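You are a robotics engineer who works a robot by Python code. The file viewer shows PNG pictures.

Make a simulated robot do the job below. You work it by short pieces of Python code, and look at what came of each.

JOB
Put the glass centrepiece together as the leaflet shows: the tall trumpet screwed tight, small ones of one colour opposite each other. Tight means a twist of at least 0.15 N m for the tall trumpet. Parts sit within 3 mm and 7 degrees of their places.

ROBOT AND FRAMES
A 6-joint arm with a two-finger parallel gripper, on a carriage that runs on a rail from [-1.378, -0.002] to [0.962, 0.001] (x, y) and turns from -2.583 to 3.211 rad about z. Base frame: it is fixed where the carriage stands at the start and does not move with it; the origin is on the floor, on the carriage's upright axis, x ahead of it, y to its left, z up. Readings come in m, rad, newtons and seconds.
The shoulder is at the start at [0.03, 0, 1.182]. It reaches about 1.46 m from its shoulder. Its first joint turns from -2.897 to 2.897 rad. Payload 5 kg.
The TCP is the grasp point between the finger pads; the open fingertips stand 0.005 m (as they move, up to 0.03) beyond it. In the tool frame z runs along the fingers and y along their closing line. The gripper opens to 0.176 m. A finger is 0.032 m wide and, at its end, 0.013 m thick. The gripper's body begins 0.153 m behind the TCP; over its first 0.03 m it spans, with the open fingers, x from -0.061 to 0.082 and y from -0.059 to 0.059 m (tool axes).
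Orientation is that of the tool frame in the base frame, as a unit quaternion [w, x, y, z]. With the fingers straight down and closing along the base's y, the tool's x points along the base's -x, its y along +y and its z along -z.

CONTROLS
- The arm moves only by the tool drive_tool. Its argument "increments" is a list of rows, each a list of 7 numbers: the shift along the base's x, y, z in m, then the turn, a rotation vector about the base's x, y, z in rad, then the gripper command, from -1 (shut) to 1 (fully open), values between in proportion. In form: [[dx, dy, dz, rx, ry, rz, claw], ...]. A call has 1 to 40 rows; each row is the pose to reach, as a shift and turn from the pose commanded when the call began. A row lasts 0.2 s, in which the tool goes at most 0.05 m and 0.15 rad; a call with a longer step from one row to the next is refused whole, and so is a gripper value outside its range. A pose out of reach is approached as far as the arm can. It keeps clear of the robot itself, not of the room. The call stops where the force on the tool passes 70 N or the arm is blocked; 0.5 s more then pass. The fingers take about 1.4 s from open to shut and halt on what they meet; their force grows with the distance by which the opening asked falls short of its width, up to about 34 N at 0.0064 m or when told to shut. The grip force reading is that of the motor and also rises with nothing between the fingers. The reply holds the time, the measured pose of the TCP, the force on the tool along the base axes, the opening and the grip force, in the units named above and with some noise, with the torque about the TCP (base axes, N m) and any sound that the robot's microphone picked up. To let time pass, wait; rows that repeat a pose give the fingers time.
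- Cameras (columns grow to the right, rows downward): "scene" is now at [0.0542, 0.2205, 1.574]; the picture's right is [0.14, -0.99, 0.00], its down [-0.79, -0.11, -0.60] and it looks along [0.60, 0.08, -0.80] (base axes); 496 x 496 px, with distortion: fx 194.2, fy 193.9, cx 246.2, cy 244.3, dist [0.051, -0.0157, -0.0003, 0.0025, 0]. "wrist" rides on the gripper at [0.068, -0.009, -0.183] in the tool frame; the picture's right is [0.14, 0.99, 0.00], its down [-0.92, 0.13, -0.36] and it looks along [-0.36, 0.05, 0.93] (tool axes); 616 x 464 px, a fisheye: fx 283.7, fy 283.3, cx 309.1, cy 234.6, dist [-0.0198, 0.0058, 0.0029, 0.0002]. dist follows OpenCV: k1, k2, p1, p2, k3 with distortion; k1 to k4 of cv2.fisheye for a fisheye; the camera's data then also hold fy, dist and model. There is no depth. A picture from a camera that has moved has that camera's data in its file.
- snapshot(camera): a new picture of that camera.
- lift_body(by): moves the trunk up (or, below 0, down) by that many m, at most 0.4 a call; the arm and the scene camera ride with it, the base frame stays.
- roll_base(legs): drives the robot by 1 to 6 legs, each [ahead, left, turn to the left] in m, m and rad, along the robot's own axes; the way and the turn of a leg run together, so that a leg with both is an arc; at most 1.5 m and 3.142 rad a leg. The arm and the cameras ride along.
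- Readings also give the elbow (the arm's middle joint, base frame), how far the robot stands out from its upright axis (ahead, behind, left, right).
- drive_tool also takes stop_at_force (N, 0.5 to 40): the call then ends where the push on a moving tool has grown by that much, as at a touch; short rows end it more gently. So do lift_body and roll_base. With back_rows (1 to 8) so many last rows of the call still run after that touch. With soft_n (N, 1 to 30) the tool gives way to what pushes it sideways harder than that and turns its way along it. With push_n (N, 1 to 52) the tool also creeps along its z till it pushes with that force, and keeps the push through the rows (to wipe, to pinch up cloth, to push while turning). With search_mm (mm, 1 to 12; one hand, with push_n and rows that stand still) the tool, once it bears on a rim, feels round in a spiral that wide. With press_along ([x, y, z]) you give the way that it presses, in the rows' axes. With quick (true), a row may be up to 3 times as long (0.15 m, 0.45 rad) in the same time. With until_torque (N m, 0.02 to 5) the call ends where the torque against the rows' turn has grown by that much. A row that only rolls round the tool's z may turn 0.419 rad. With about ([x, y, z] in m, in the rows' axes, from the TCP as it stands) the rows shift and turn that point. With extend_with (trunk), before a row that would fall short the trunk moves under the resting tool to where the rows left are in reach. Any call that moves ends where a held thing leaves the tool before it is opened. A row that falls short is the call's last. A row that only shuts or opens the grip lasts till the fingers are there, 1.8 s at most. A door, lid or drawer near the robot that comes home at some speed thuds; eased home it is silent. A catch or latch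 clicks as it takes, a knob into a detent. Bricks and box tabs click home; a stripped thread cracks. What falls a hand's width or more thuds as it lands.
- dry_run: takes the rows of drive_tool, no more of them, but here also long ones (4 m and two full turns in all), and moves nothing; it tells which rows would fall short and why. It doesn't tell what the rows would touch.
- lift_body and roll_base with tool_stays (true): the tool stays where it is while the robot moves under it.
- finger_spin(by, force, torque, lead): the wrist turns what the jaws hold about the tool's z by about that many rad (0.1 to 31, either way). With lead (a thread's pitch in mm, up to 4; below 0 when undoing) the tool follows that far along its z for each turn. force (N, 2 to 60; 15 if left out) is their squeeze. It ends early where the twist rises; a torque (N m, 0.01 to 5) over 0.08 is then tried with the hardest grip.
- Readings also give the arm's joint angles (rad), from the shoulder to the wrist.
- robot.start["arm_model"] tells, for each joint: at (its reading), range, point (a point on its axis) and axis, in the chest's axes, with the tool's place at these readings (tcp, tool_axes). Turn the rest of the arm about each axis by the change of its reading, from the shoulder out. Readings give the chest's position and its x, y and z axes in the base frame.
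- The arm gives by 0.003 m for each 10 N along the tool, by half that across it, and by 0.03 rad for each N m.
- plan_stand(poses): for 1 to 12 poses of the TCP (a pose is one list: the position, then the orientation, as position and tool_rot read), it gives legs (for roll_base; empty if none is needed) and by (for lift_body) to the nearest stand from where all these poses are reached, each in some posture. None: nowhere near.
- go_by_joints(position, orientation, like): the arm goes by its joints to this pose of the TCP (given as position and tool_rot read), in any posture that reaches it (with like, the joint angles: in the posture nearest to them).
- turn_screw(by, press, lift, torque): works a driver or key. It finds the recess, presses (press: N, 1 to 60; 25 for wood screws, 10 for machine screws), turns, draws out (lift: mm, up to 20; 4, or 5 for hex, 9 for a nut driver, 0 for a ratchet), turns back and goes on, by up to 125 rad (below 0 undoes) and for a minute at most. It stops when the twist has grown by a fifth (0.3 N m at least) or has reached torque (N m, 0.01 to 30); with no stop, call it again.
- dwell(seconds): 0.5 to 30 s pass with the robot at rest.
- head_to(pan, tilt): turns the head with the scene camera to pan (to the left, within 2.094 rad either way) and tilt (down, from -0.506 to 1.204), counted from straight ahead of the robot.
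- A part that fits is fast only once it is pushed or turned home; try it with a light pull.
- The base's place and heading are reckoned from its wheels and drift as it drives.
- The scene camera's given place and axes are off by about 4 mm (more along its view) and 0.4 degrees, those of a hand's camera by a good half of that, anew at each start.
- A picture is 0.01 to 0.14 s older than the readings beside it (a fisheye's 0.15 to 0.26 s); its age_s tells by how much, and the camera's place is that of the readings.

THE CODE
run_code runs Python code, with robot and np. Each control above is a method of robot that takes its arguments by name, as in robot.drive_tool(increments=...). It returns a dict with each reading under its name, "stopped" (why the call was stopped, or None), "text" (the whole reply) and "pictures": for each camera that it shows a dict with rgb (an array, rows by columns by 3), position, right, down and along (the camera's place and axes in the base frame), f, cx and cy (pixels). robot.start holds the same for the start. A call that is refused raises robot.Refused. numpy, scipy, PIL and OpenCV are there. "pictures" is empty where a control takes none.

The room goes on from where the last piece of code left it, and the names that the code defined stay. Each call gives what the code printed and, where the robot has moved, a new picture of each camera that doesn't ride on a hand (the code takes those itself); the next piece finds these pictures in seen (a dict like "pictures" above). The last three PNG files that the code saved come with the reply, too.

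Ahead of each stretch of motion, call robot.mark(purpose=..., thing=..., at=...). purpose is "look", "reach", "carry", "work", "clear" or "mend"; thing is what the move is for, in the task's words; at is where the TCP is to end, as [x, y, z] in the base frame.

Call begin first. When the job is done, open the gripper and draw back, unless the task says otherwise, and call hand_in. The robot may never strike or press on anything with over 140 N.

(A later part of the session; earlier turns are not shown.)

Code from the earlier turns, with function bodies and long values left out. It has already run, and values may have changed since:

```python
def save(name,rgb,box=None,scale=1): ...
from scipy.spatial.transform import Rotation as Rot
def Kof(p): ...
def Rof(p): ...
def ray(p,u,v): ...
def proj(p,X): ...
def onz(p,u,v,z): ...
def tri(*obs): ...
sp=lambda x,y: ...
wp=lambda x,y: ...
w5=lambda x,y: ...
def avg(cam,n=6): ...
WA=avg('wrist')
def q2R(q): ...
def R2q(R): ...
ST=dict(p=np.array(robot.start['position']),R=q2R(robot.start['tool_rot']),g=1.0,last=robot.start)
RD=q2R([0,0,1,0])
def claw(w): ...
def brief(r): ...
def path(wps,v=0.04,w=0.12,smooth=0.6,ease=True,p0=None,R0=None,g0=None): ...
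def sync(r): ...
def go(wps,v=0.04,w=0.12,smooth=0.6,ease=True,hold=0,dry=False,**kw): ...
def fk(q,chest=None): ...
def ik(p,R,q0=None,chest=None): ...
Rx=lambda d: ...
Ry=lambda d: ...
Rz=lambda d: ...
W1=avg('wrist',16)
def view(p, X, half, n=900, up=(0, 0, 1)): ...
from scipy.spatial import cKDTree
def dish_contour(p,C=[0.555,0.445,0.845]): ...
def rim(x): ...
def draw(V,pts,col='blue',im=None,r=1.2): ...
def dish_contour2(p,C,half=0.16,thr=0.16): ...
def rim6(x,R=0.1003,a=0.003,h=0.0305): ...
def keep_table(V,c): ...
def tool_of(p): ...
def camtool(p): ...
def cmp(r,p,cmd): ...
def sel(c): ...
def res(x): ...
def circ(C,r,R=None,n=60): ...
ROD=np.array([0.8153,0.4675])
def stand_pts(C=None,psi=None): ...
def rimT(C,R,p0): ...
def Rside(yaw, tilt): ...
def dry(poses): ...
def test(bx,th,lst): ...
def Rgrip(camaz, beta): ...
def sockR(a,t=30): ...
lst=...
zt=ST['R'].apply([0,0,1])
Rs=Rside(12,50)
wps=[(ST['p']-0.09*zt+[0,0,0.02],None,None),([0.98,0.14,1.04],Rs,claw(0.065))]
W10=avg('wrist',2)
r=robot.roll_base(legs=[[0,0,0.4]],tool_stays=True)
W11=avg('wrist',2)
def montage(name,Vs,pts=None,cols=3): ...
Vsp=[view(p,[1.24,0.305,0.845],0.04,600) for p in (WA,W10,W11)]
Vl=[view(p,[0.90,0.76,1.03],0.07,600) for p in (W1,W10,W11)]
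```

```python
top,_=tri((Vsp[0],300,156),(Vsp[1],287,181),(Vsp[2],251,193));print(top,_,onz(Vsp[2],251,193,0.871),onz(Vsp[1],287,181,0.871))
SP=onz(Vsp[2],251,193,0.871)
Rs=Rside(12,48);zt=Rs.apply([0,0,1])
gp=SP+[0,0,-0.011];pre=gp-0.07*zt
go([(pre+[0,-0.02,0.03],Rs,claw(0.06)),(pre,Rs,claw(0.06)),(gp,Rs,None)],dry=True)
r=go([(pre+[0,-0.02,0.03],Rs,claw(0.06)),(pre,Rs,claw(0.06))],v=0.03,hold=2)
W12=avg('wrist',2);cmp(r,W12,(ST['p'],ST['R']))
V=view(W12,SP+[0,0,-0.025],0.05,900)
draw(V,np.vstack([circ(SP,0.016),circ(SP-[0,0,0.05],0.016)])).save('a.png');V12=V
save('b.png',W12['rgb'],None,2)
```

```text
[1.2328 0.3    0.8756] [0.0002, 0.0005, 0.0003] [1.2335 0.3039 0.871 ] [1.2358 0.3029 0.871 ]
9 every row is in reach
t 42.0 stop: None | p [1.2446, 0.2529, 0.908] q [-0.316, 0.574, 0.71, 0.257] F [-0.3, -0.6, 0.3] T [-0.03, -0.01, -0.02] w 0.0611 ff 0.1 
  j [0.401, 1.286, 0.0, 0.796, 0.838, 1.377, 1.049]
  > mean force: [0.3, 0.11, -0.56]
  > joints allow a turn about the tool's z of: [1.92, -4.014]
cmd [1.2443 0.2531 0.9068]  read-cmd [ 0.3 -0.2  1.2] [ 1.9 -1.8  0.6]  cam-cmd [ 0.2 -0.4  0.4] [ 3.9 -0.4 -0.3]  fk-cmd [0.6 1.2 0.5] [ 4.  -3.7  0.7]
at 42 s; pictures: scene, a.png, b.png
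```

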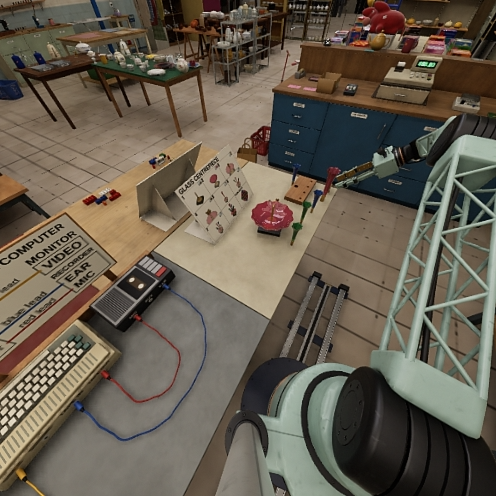

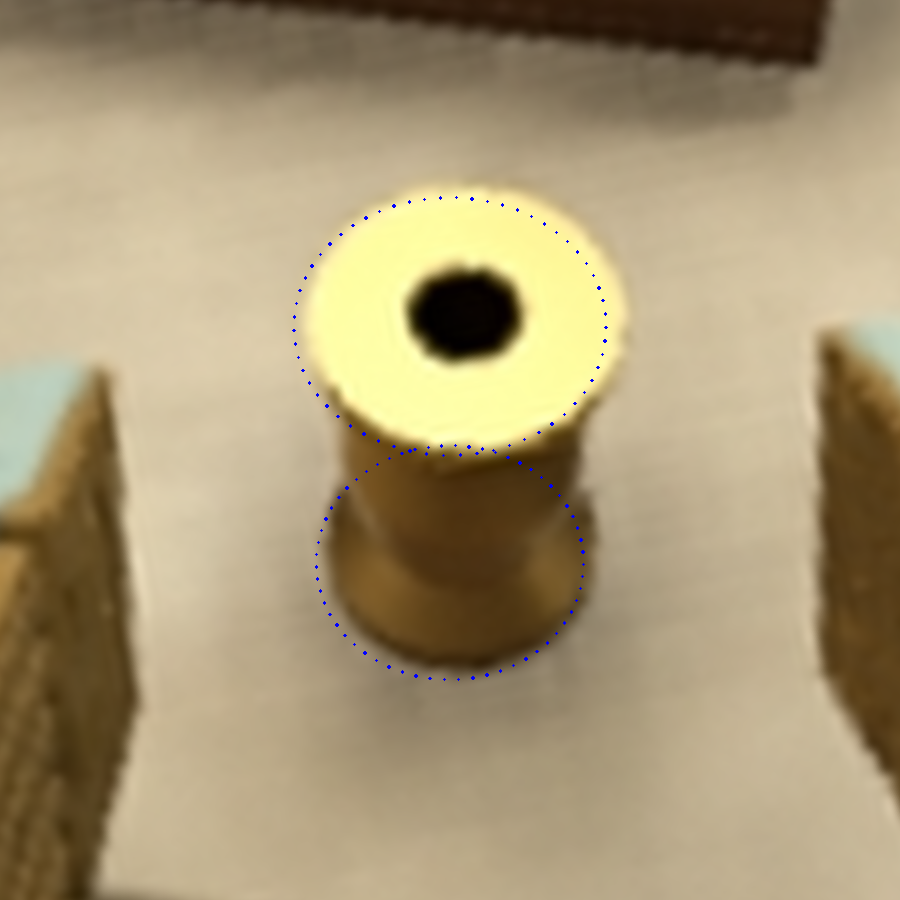

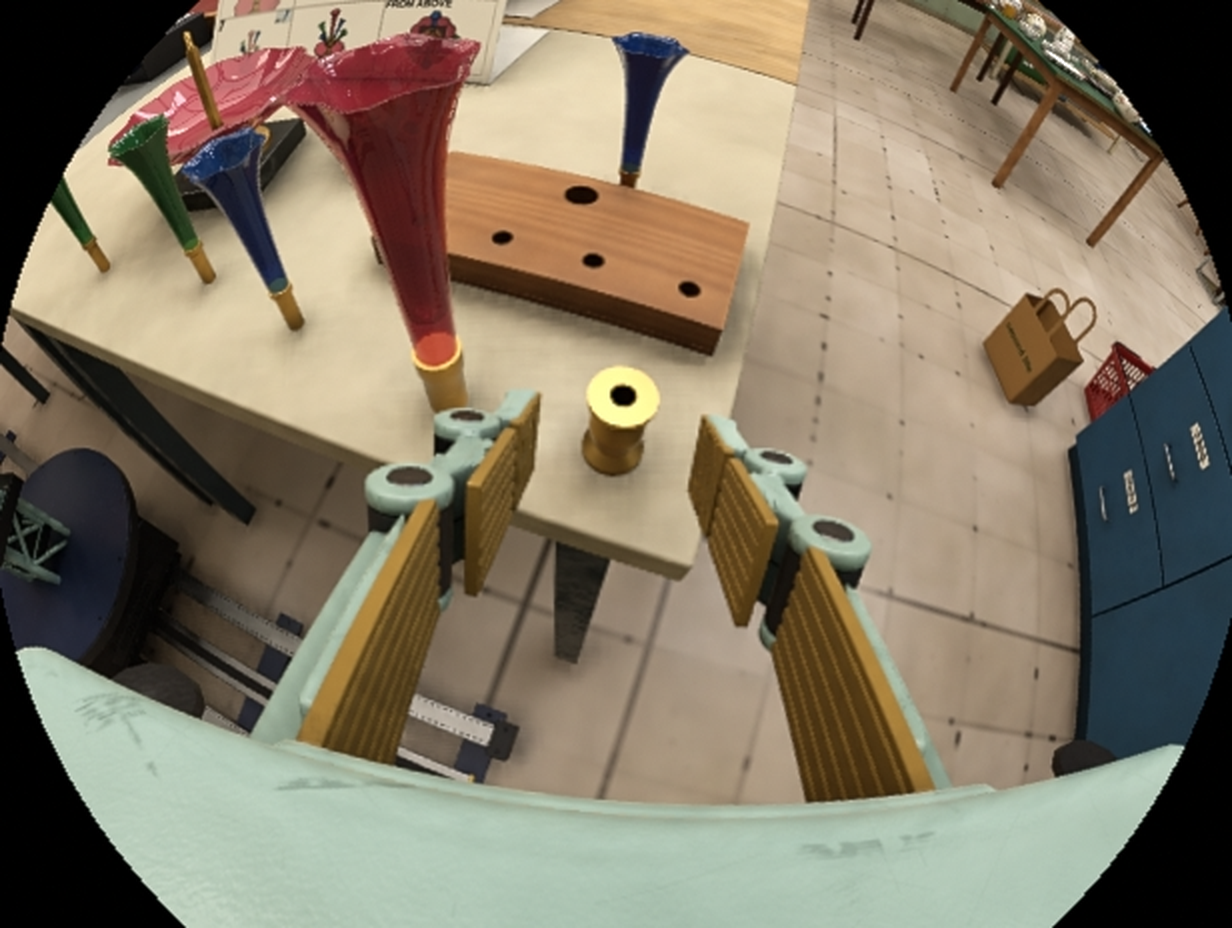

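```python
SP=onz(V12,465,314,0.872);print(SP,tri((V12,465,314),(Vsp[2],251,193)))
gp=SP+[0,0,-0.012]
r=go([(gp,Rs,claw(0.05))],v=0.022)
r=go([(gp,Rs,-1)],hold=1)
W13=avg('wrist',2);cmp(r,W13,(ST['p'],ST['R']))
V13=view(W13,SP+[0,0,-0.025],0.05,900)
draw(V13,np.vstack([circ(SP,0.016),circ(SP-[0,0,0.05],0.016)])).save('a.png')
```

```text
[1.2349 0.3045 0.872 ] (array([1.2343, 0.3095, 0.8642]), [0.0003, 0.0003])
t 43.6 stop: None | p [1.2358, 0.3039, 0.8602] q [-0.318, 0.574, 0.71, 0.257] F [-0.5, -0.3, 0.8] T [-0.02, 0.03, 0.03] w 0.0504 ff 0.1 
  j [0.354, 1.323, 0.0, 0.817, 0.864, 1.312, 1.035]
  > joints allow a turn about the tool's z of: [1.92, -4.014]
t 44.6 stop: None | p [1.2357, 0.3044, 0.8598] q [-0.317, 0.574, 0.71, 0.257] F [0.2, 0.7, 0.1] T [-0.01, 0.03, 0.06] w 0.0284 ff 33.5 
  j [0.353, 1.323, 0.0, 0.817, 0.866, 1.311, 1.033]
  > mean force: [0.26, -0.07, 0.16]
  > joints allow a turn about the tool's z of: [1.92, -4.014]
cmd [1.2349 0.3045 0.86  ]  read-cmd [ 0.8 -0.1 -0.2] [ 3.1 -0.4  1.2]  cam-cmd [-1.1 -1.1 -0.8] [4.6 0.7 1.1]  fk-cmd [ 0.6  0.6 -0.8] [ 4.6 -0.9  2.4]
at 45 s; pictures: scene, a.png
```

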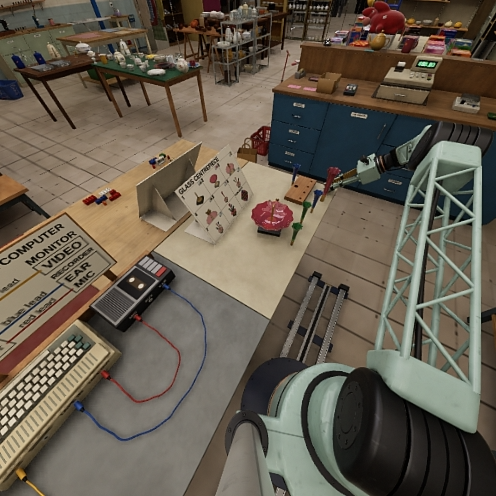

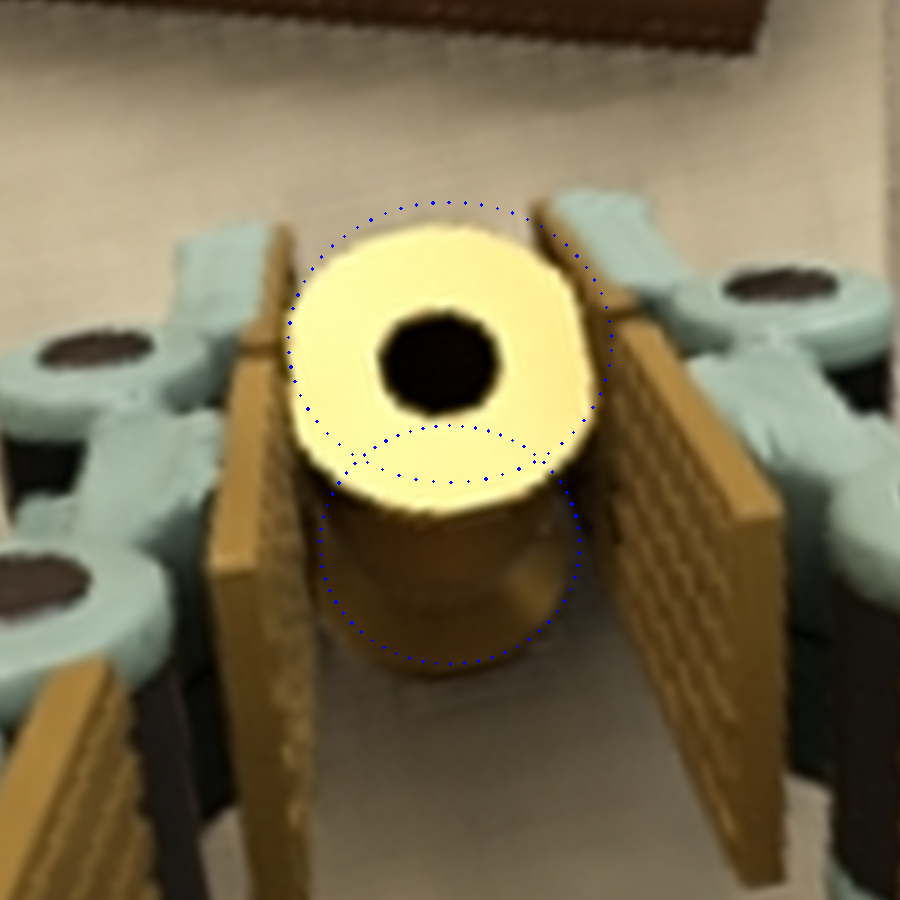

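```python
pt,Rt=camtool(W13)
top=onz(V13,439,362,0.872);bot=onz(V13,443,559,0.822);print(top,bot)
sp_top=Rt.inv().apply(top-pt);sp_bot=Rt.inv().apply(bot-pt);print(sp_top,sp_bot)
TR=dict(g1=[0.758,0.328,0.958],g2=[0.943,0.347,0.958],b1=[1.022,0.326,0.958],red=[1.148,0.307,1.008],b2=[1.2,0.513,0.958])
VT={k:[view(p,c,0.05,400) for p in (W10,W11,W12)] for k,c in TR.items()}
montage('a.png',[VT[k][i] for i in range(3) for k in TR],cols=5)
```

```text
[1.2341 0.3015 0.872 ] [1.2343 0.302  0.822 ]
[ 0.0083 -0.0001 -0.0099] [-0.0287  0.0001  0.0237]
at 45 s; pictures: a.png
```

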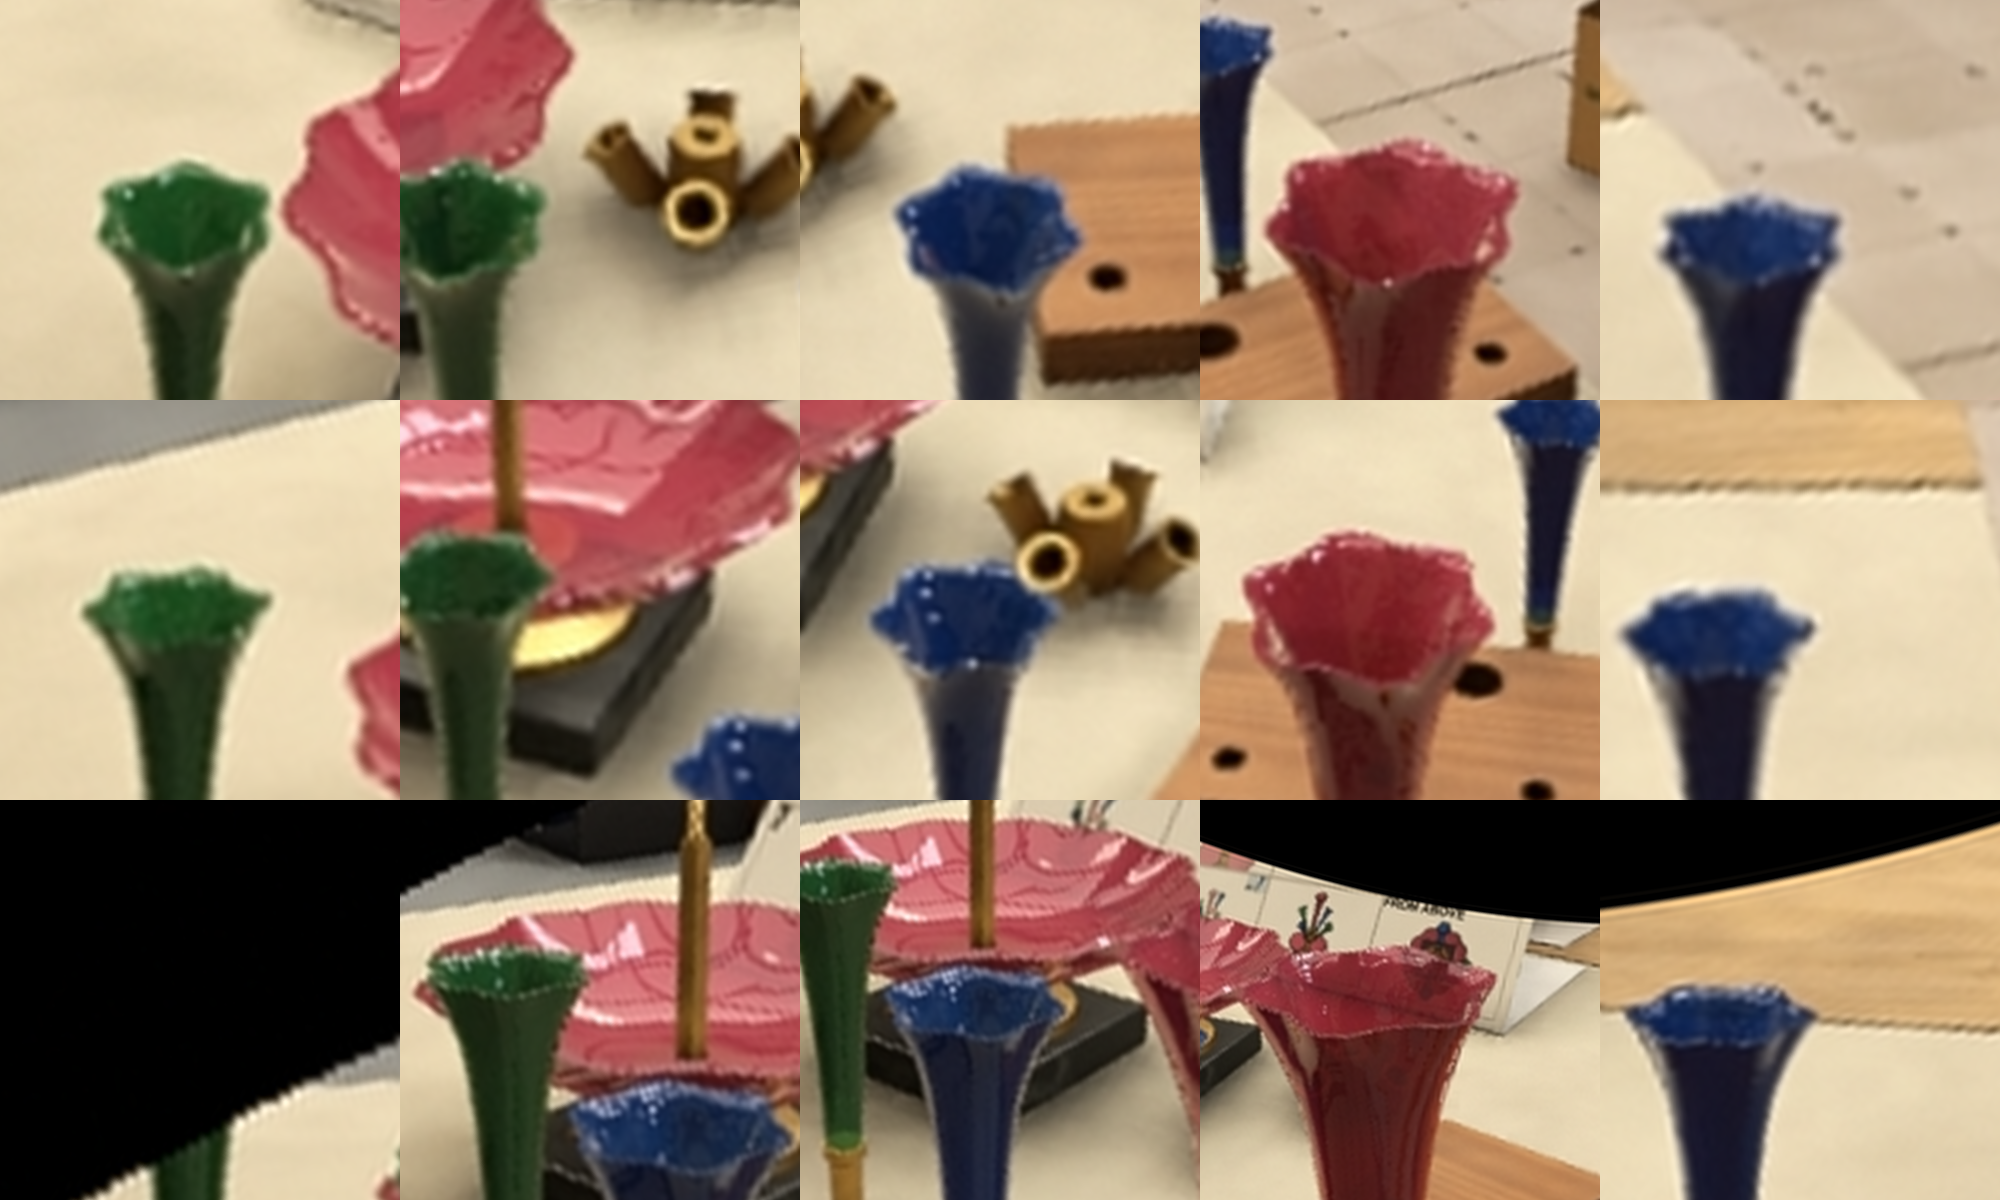

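```python
px=dict(g1=[(185,215),(177,208),None],g2=[(62,222),(66,176),(107,171)],b1=[(188,228),(166,216),(177,201)],red=[(194,208),(168,204),(173,187)],b2=[(152,237),(117,233),(121,215)])
for k in TR:
    X,e=tri(*[(V,*p) for V,p in zip(VT[k],px[k]) if p]);print(k,X,e);TR[k]=X
def hand_pts(w=0.03):
    P=[]
    def box(x0,x1,y0,y1,z0,z1,s=0.006):
        g=np.meshgrid(*[np.linspace(a,b,max(2,int((b-a)/s)+1)) for a,b in((x0,x1),(y0,y1),(z0,z1))]);P.append(np.stack([a.ravel() for a in g],1))
    for s in(1,-1):
        y=sorted([s*w/2,s*(w/2+0.013)]);box(-.016,.016,*y,-0.02,0.025)
        y=sorted([s*w/2,s*(w/2+0.036)]);box(-.023,.023,*y,-0.08,-0.012)
        y=sorted([s*w/2,s*max(w/2+0.04,0.059)]);box(-.023,.023,*y,-0.153,-0.07)
    box(-.061,.082,-.059,.059,-.26,-.153,0.008)
    return np.vstack(P)
def trumpet_pts(top,R,L):
    return np.vstack([circ(np.array(top)-[0,0,t*L],0.007+(R-0.007)*(1-t)**2.2,n=24) for t in np.linspace(0,1,20)])
OBS={k:trumpet_pts(TR[k],*( (0.033,0.185) if k=='red' else (0.024,0.135))) for k in TR}
def clear(p,R,w=0.03,keys=None):
    T=cKDTree(np.array(p)+R.apply(hand_pts(w)))
    return {k:round(float(T.query(v)[0].min()),3) for k,v in OBS.items() if keys is None or k in keys}
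for yaw in (-50,0,5,10,15): print(yaw,clear([*ROD,0.911],Rside(yaw,48),0.05))
```

```text
g1 [0.7598 0.3199 0.9587] [0.0001, 0.0001]
g2 [0.9097 0.3361 0.9572] [0.0014, 0.0015, 0.0021]
b1 [1.0177 0.3196 0.9563] [0.0013, 0.0016, 0.0024]
red [1.1423 0.3013 1.0111] [0.0006, 0.0015, 0.0015]
b2 [1.1811 0.5    0.9571] [0.0006, 0.002, 0.0015]
-50 {'g1': 0.01, 'g2': 0.076, 'b1': 0.167, 'red': 0.286, 'b2': 0.302}
0 {'g1': 0.009, 'g2': 0.021, 'b1': 0.12, 'red': 0.232, 'b2': 0.283}
5 {'g1': 0.01, 'g2': 0.012, 'b1': 0.107, 'red': 0.219, 'b2': 0.281}
10 {'g1': 0.01, 'g2': 0.011, 'b1': 0.094, 'red': 0.202, 'b2': 0.277}
15 {'g1': 0.019, 'g2': 0.011, 'b1': 0.082, 'red': 0.183, 'b2': 0.273}
at 45 s; pictures: none, as the robot has not moved
```

```python
ROD2=np.array([0.8135,0.4675])
Rn=Rside(8,48)
tgt=np.r_[ROD2,0.992]-Rn.apply(sp_bot)
robot.mark(purpose='carry',thing='brass spacer',at=[float(tgt[0]),float(tgt[1]),0.911])
p0=ST['p']
wps=[(p0+[0.003,-0.005,0.03],None,None),([1.245,0.275,1.0],None,None),([1.21,0.30,1.11],None,None),([1.08,0.36,1.11],None,None),(tgt+[0.015,-0.005,0.03],Rn,None),(tgt,Rn,None)]
def check(wps,w=0.03,keys=None,**kw):
    rows,_=path(wps,**kw);m={}
    for row in rows:
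        for k,v in clear(ST['p']+row[:3],Rot.from_rotvec(row[3:6])*ST['R'],w,keys).items(): m[k]=min(m.get(k,9),v)
    print(len(rows),m,robot.dry_run(increments=rows)['text']);return m
m=check(wps,v=0.035)
assert min(m.values())>0.015
r=go(wps,v=0.035,hold=2)
W14=avg('wrist',2);cmp(r,W14,(ST['p'],ST['R']))
pt,Rt=camtool(W14);top=pt+Rt.apply(sp_top);bot=pt+Rt.apply(sp_bot);print(top,bot)
def rod_pts(C): return np.array([[*C[:2],z] for z in np.linspace(0.872,0.9745,20)])
V14=view(W14,[*ROD2,0.96],0.06,1200)
draw(V14,np.vstack([circ(top,0.016),circ(top,0.006),circ(bot,0.016),rod_pts(ROD2),circ([*ROD2,0.868],0.025)])).save('a.png')
save('b.png',W14['rgb'],None,2)
```

```text
23 {'g1': 0.109, 'g2': 0.114, 'b1': 0.123, 'red': 0.024, 'b2': 0.166} every row is in reach
t 49.8 stop: None | p [0.8132, 0.4693, 1.0282] q [-0.308, 0.597, 0.691, 0.266] F [0.1, -0.4, -0.9] T [-0.01, -0.02, -0.04] w 0.0284 ff 33.6 
  j [0.072, 0.66, 0.0, 2.084, 1.386, 0.838, 0.539]
  > mean force: [-0.25, -0.2, -1.36]
  > joints allow a turn about the tool's z of: [2.443, -3.491]
cmd [0.8131 0.4691 1.0292]  read-cmd [ 0.1  0.2 -1. ] [0.7 0.2 6.1]  cam-cmd [ 0.3  0.2 -1.5] [0.8 2.  6. ]  fk-cmd [ 0.1 -0.6 -2. ] [-0.9  0.5  7.9]
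[0.8136 0.4675 1.0405] [0.8137 0.4678 0.9905]
at 50 s; pictures: scene, a.png, b.png
```

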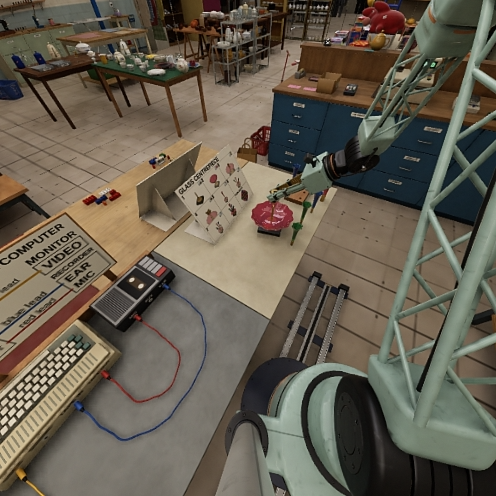

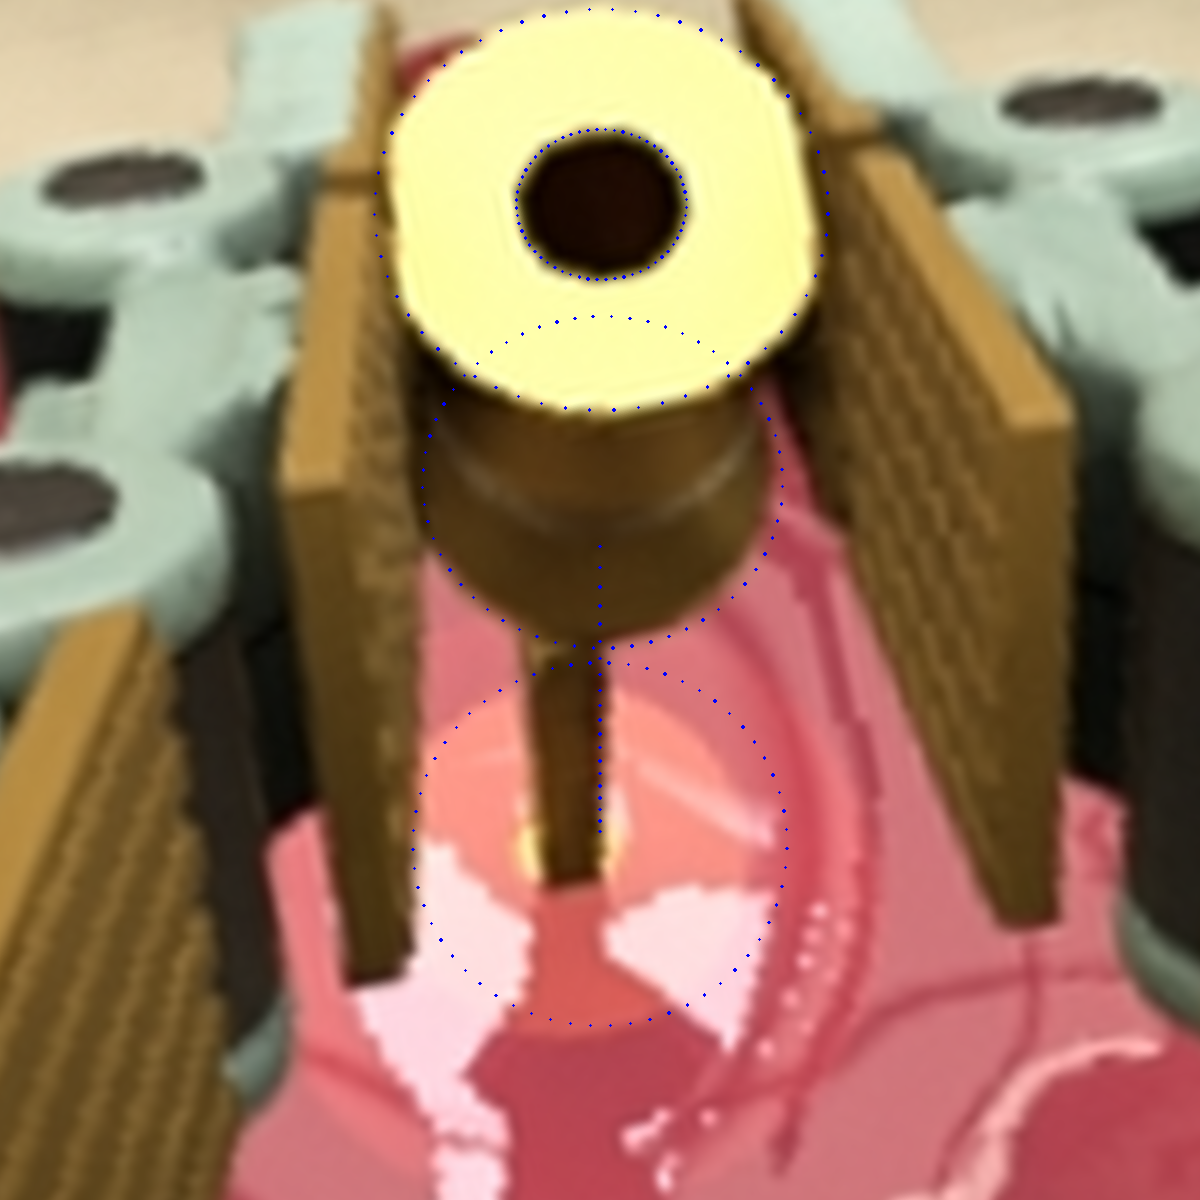

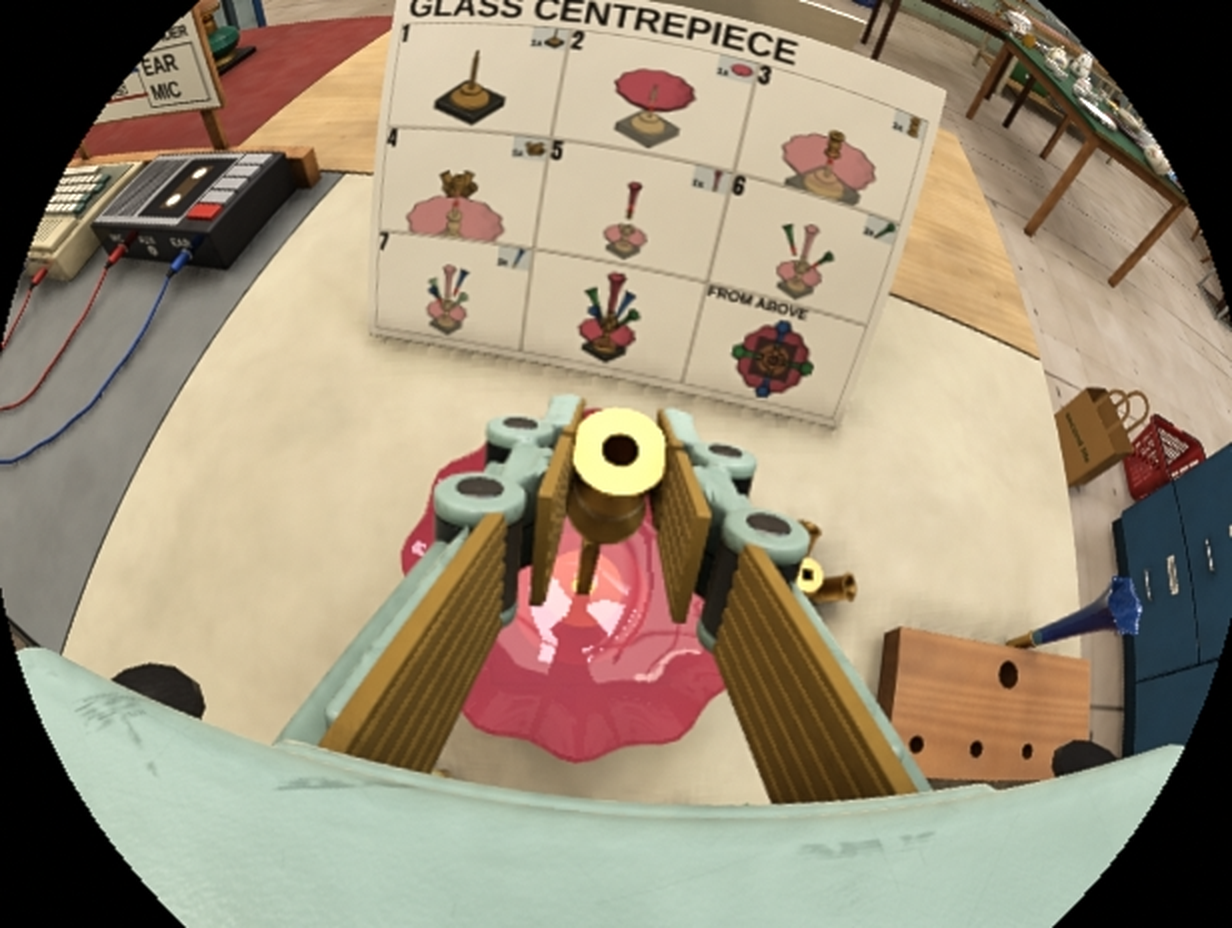

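```python
rod14=onz(V14,571,855,0.868);print(rod14,onz(V14,566,655-42,0.956))
bot2=onz(V14,*(proj(V14,bot)[0]+[-6,-3]),bot[2]);print(bot2)
d=np.r_[rod14[:2]-bot2[:2],0];print(d)
p1=ST['p']+d
r=go([(p1+[0,0,-0.006],None,None),(p1+[0,0,-0.122],None,None)],v=0.005,smooth=0.3,hold=2,stop_at_force=3.5)
W15=avg('wrist',2);cmp(r,W15,(ST['p'],ST['R']))
pt,Rt=camtool(W15);top=pt+Rt.apply(sp_top);bot=pt+Rt.apply(sp_bot);print(top,bot)
V15=view(W15,[*rod14[:2],0.93],0.06,1000)
draw(V15,np.vstack([circ(top,0.016),circ(top,0.006),circ(bot,0.016),rod_pts(rod14),circ([*rod14[:2],0.868],0.025)])).save('a.png')
```

```text
[0.8097 0.4652 0.868 ] [0.8101 0.4674 0.956 ]
[0.8132 0.468  0.9905]
[-0.0034 -0.0028  0.    ]
t 52.3 stop: stopped in row 10: the force on the tool changed by as much as was asked; the commanded pose now lies on the row's line, as far along as the tool got | p [0.8116, 0.4656, 0.9946] q [-0.306, 0.6, 0.69, 0.266] F [0.2, -0.5, -1.1] T [-0.06, 0.04, 0.01] w 0.0284 ff 34.0 
  j [0.073, 0.703, 0.0, 2.103, 1.449, 0.824, 0.456]
  > joints allow a turn about the tool's z of: [2.443, -3.491]
  > stopped in row 10: the force on the tool changed by as much as was asked; the commanded pose now lies on the row's line, as far along as the tool got
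cmd [0.8116 0.4656 0.9946]  read-cmd [0. 0. 0.] [0. 0. 0.]  cam-cmd [-1.4 -0.5  0.3] [ 0.8 -0.9  0.5]  fk-cmd [-1.   0.7 -0. ] [ 0.8 -0.2 -0.8]
[0.8103 0.4633 1.0077] [0.8106 0.4634 0.9577]
at 52 s; pictures: scene, a.png
```

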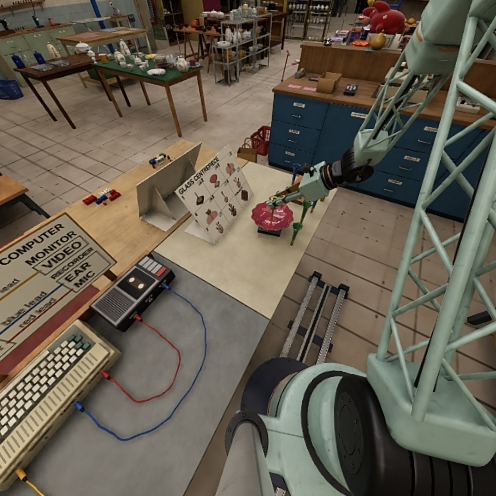

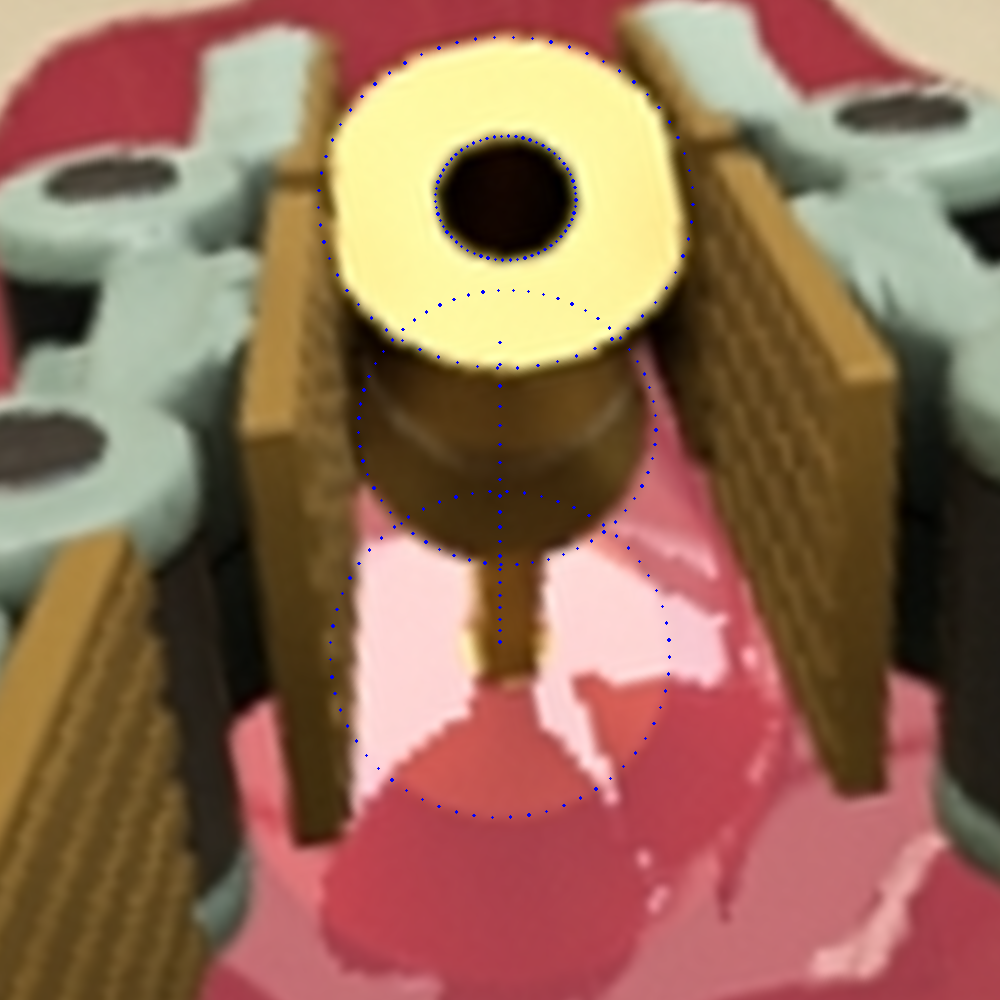

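```python
p1=ST['p']+[0.0,0.0018,0]
r=go([(p1,None,None),(p1+[0,0,-0.089],None,None)],v=0.005,smooth=0.2,hold=2,stop_at_force=5)
W15=avg('wrist',2);cmp(r,W15,(ST['p'],ST['R']))
pt,Rt=camtool(W15);top=pt+Rt.apply(sp_top);bot=pt+Rt.apply(sp_bot);print(top,bot)
V15=view(W15,[*rod14[:2],0.93],0.06,1000)
draw(V15,np.vstack([circ(top,0.016),circ(top,0.006),circ(bot,0.016),rod_pts(rod14),circ([*rod14[:2],0.868],0.025)])).save('a.png')
```

```text
t 53.5 stop: stopped in row 3: the force on the tool changed by as much as was asked; the commanded pose now lies on the row's line, as far along as the tool got | p [0.8113, 0.467, 0.9944] q [-0.306, 0.6, 0.689, 0.267] F [0.9, -1.2, -1.2] T [0.05, -0.03, -0.03] w 0.0284 ff 33.6 
  j [0.072, 0.703, 0.0, 2.101, 1.45, 0.824, 0.456]
  > joints allow a turn about the tool's z of: [2.443, -3.491]
  > stopped in row 3: the force on the tool changed by as much as was asked; the commanded pose now lies on the row's line, as far along as the tool got
cmd [0.8113 0.467  0.9944]  read-cmd [0. 0. 0.] [0. 0. 0.]  cam-cmd [-0.8 -0.8  0.7] [0.6 0.3 0.8]  fk-cmd [0.1 0.2 1. ] [-0.  -1.7  0.9]
[0.8107 0.4644 1.0078] [0.8109 0.4646 0.9578]
at 53 s; pictures: scene, a.png
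```

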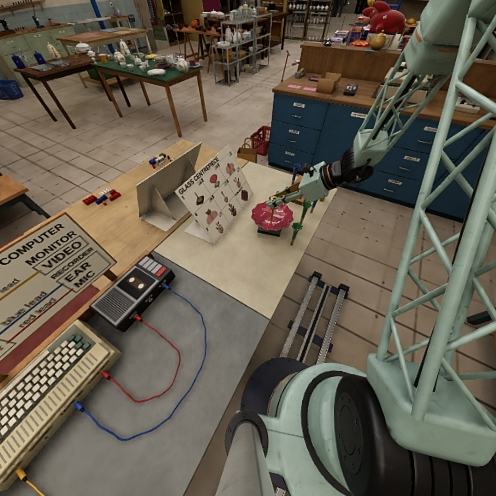

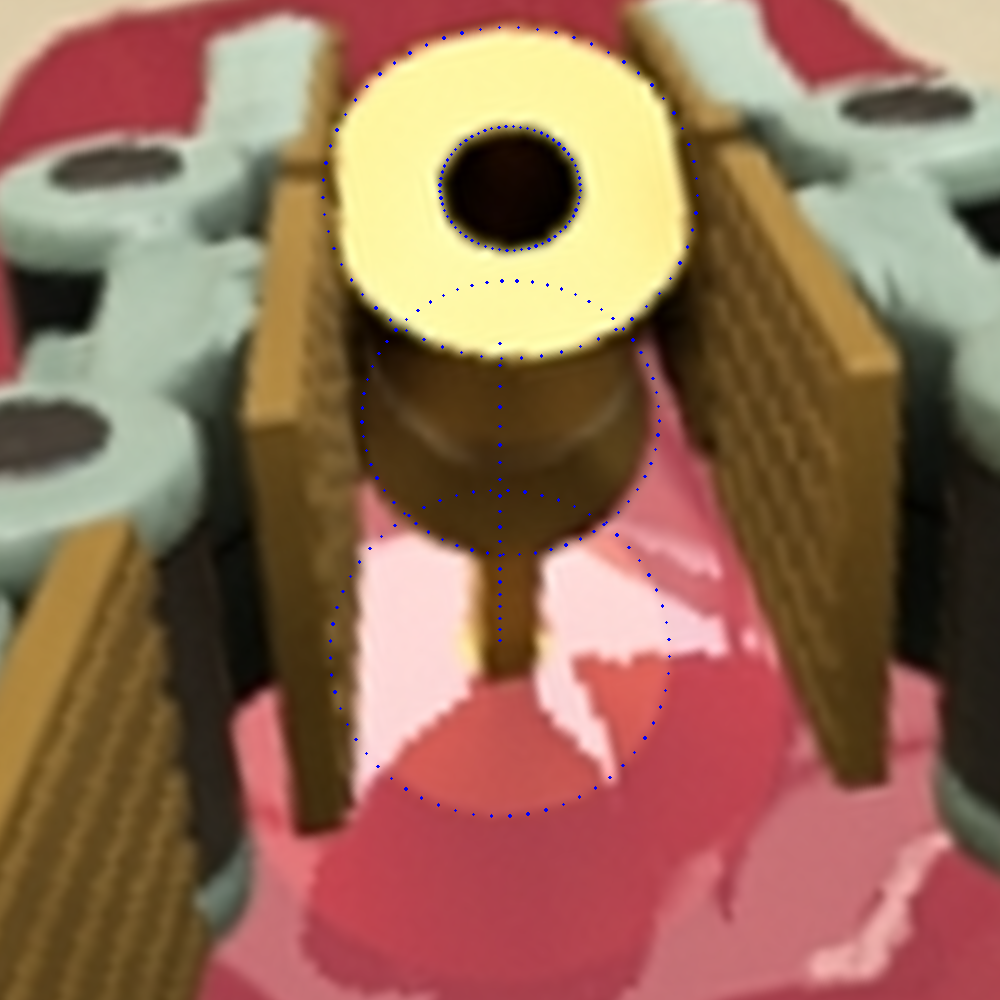

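```python
p1=ST['p']+[0.0002,0.0012,0]
r=go([(p1,None,None)],v=0.005)
r=robot.drive_tool(increments=[[0,0,0,0,0,0,-1]]*3,push_n=5,search_mm=3,press_along=[0,0,-1]);brief(r);sync(r)
W15=avg('wrist',2);cmp(r,W15,(ST['p'],ST['R']))
pt,Rt=camtool(W15);top=pt+Rt.apply(sp_top);bot=pt+Rt.apply(sp_bot);print(top,bot)
V15=view(W15,[*rod14[:2],0.93],0.06,1000)
draw(V15,np.vstack([circ(top,0.016),circ(top,0.006),circ(bot,0.016),rod_pts(rod14),circ([*rod14[:2],0.868],0.025)])).save('a.png')
```

```text
t 54.1 stop: None | p [0.8104, 0.4681, 0.9948] q [-0.305, 0.6, 0.689, 0.267] F [1.2, -1.2, 0.4] T [-0.02, -0.13, -0.03] w 0.0284 ff 33.6 
  j [0.07, 0.703, 0.0, 2.101, 1.452, 0.82, 0.456]
  > joints allow a turn about the tool's z of: [2.443, -3.491]
t 60.1 stop: stopped in row 3: it sank and bears again, or is held from two sides; the commanded pose is now the measured one | p [0.8119, 0.4677, 0.9698] q [-0.335, 0.588, 0.695, 0.243] F [1.2, -1.9, -2.4] T [0.03, -0.05, 0.02] w 0.0284 ff 33.5 
  j [0.084, 0.766, 0.0, 2.046, 1.361, 0.876, 0.51]
  > mean force: [0.66, -1.01, 0.84]
  > joints allow a turn about the tool's z of: [2.443, -3.491]
  > the tool went since the first touch: [0.0014, -0.0019, -0.0256]
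  > stopped in row 3: it sank and bears again, or is held from two sides; the commanded pose is now the measured one
cmd [0.8119 0.4677 0.9698]  read-cmd [0. 0. 0.] [0. 0. 0.]  cam-cmd [-0.1 -1.1 -0.5] [ 1.8  0.7 -0.3]  fk-cmd [-0.7 -1.4 -1.5] [-0.5  1.2  0. ]
[0.8128 0.4648 0.982 ] [0.8101 0.4653 0.9321]
at 60 s; pictures: scene, a.png
```

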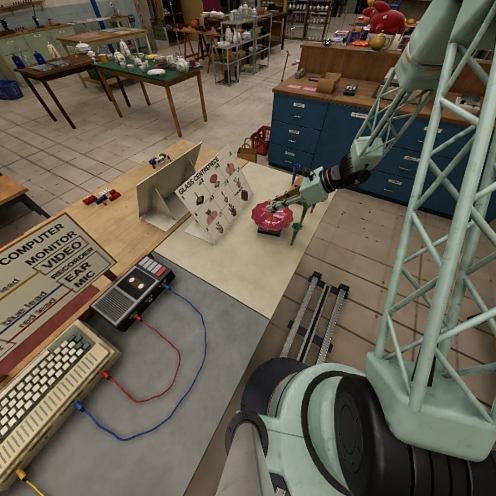

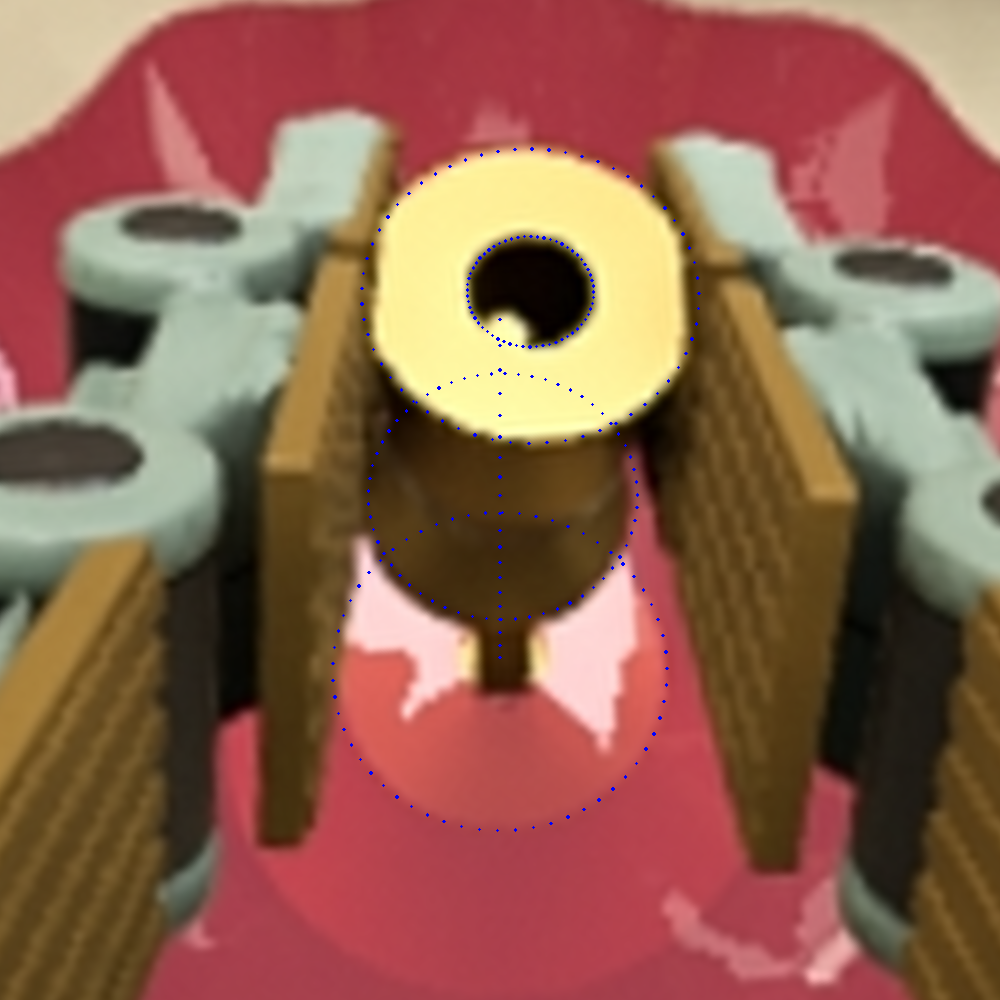

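```python
def move_held(W,pt_t,target,Rnew):
    # commanded pose that brings the tool-fixed point pt_t to target with camera-implied orientation Rnew
    pt,Rt=camtool(W);return ST['p']+(np.array(target)-Rnew.apply(pt_t))-pt,(Rnew*Rt.inv())*ST['R']
p1,R1_=move_held(W15,sp_bot,[0.8103,0.4657,0.931],Rn)
r=go([(p1,R1_,None),(p1+[0,0,-0.062],None,None)],v=0.005,w=0.03,smooth=0.3,hold=2,stop_at_force=6)
W15=avg('wrist',2);cmp(r,W15,(ST['p'],ST['R']))
pt,Rt=camtool(W15);top=pt+Rt.apply(sp_top);bot=pt+Rt.apply(sp_bot);print(top,bot)
V15=view(W15,[*rod14[:2],0.92],0.06,1000)
draw(V15,np.vstack([circ(top,0.016),circ(top,0.006),circ(bot,0.016),rod_pts(rod14),circ([*rod14[:2],0.868],0.025)])).save('a.png')
```

```text
t 62.3 stop: stopped in row 8: the force on the tool changed by as much as was asked; the commanded pose now lies on the row's line, as far along as the tool got | p [0.81, 0.4659, 0.9577] q [-0.307, 0.602, 0.688, 0.264] F [0.6, -1.6, 1.1] T [-0.01, -0.01, -0.03] w 0.0284 ff 33.6 
  j [0.072, 0.759, 0.0, 2.101, 1.497, 0.815, 0.389]
  > joints allow a turn about the tool's z of: [2.618, -3.316]
  > stopped in row 8: the force on the tool changed by as much as was asked; the commanded pose now lies on the row's line, as far along as the tool got
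cmd [0.81   0.4659 0.9577]  read-cmd [0. 0. 0.] [0. 0. 0.]  cam-cmd [ 0.3 -0.7 -0.9] [-2.1 -0.7  2. ]  fk-cmd [ 2.   0.4 -0.1] [-1.8 -3.4  0.1]
[0.8105 0.4635 0.9696] [0.8105 0.4634 0.9196]
at 62 s; pictures: scene, a.png
```

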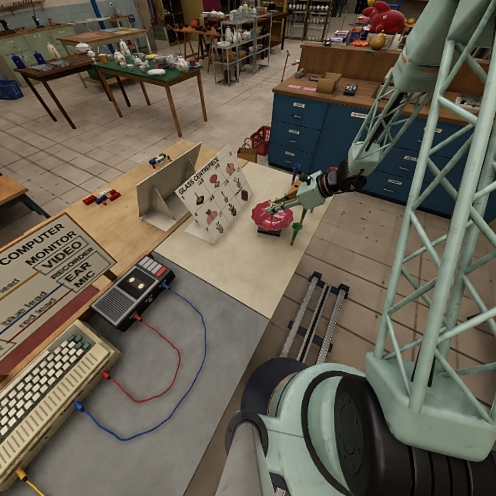

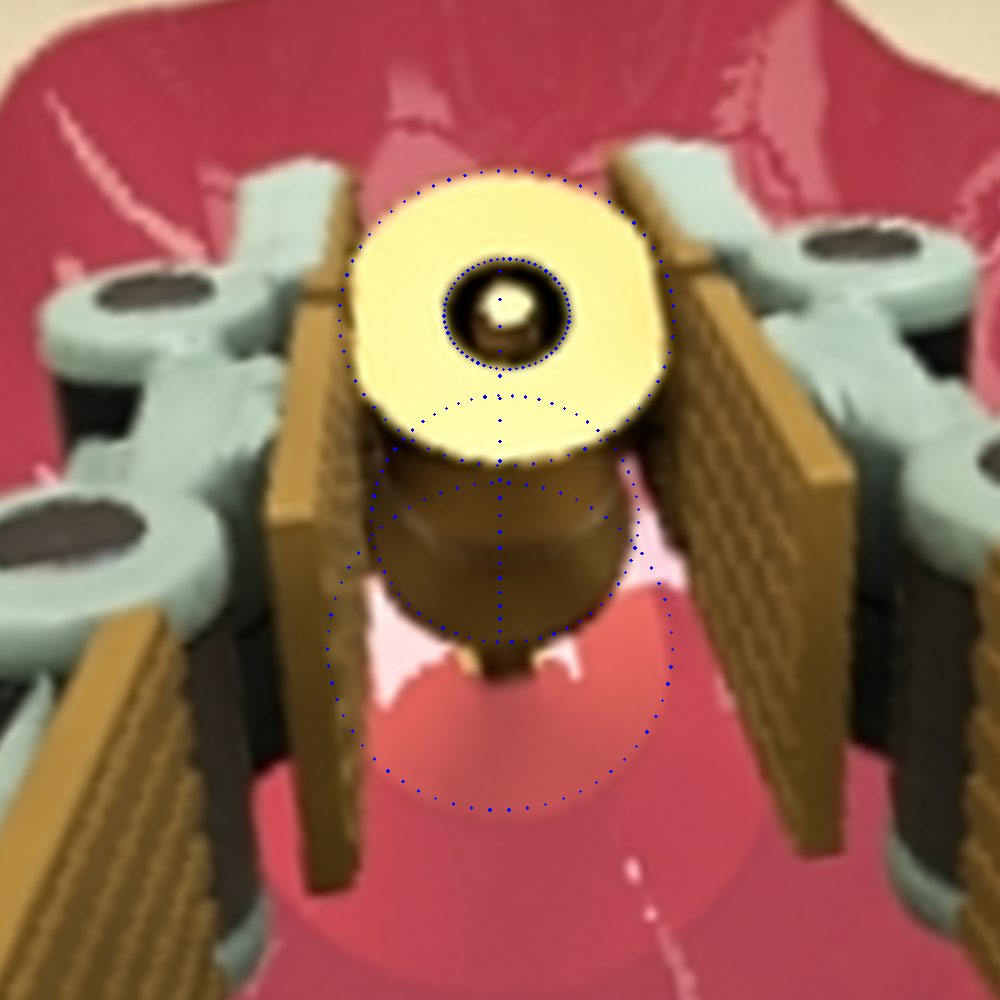

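```python
r=robot.dwell(seconds=0.6);brief(r)
W15=avg('wrist',1);cmp(r,W15,(ST['p'],ST['R']))
pt,Rt=camtool(W15);top=pt+Rt.apply(sp_top);bot=pt+Rt.apply(sp_bot);print(top,bot)
V15=view(W15,[*rod14[:2],0.92],0.06,1000)
draw(V15,np.vstack([circ(top,0.016),circ(top,0.006),circ(bot,0.016),rod_pts(rod14),circ([*rod14[:2],0.868],0.025)])).save('a.png')
```

```text
t 62.9 stop: None | p [0.81, 0.4659, 0.9575] q [-0.307, 0.602, 0.688, 0.264] F [0.9, -2.3, -0.2] T [0.0, -0.03, 0.0] w 0.0284 ff 33.3 
  j [0.072, 0.761, 0.0, 2.101, 1.496, 0.817, 0.389]
  > mean force: [1.29, -2.03, 0.6]
cmd [0.81   0.4659 0.9577]  read-cmd [ 0.   0.  -0.2] [0. 0. 0.]  cam-cmd [ 0.2 -0.6 -1.1] [-2.2 -0.1  2.6]  fk-cmd [ 1.   0.5 -1.1] [-0.9 -0.9  1.6]
[0.8104 0.4636 0.9694] [0.8104 0.4634 0.9194]
at 63 s; pictures: scene, a.png
```

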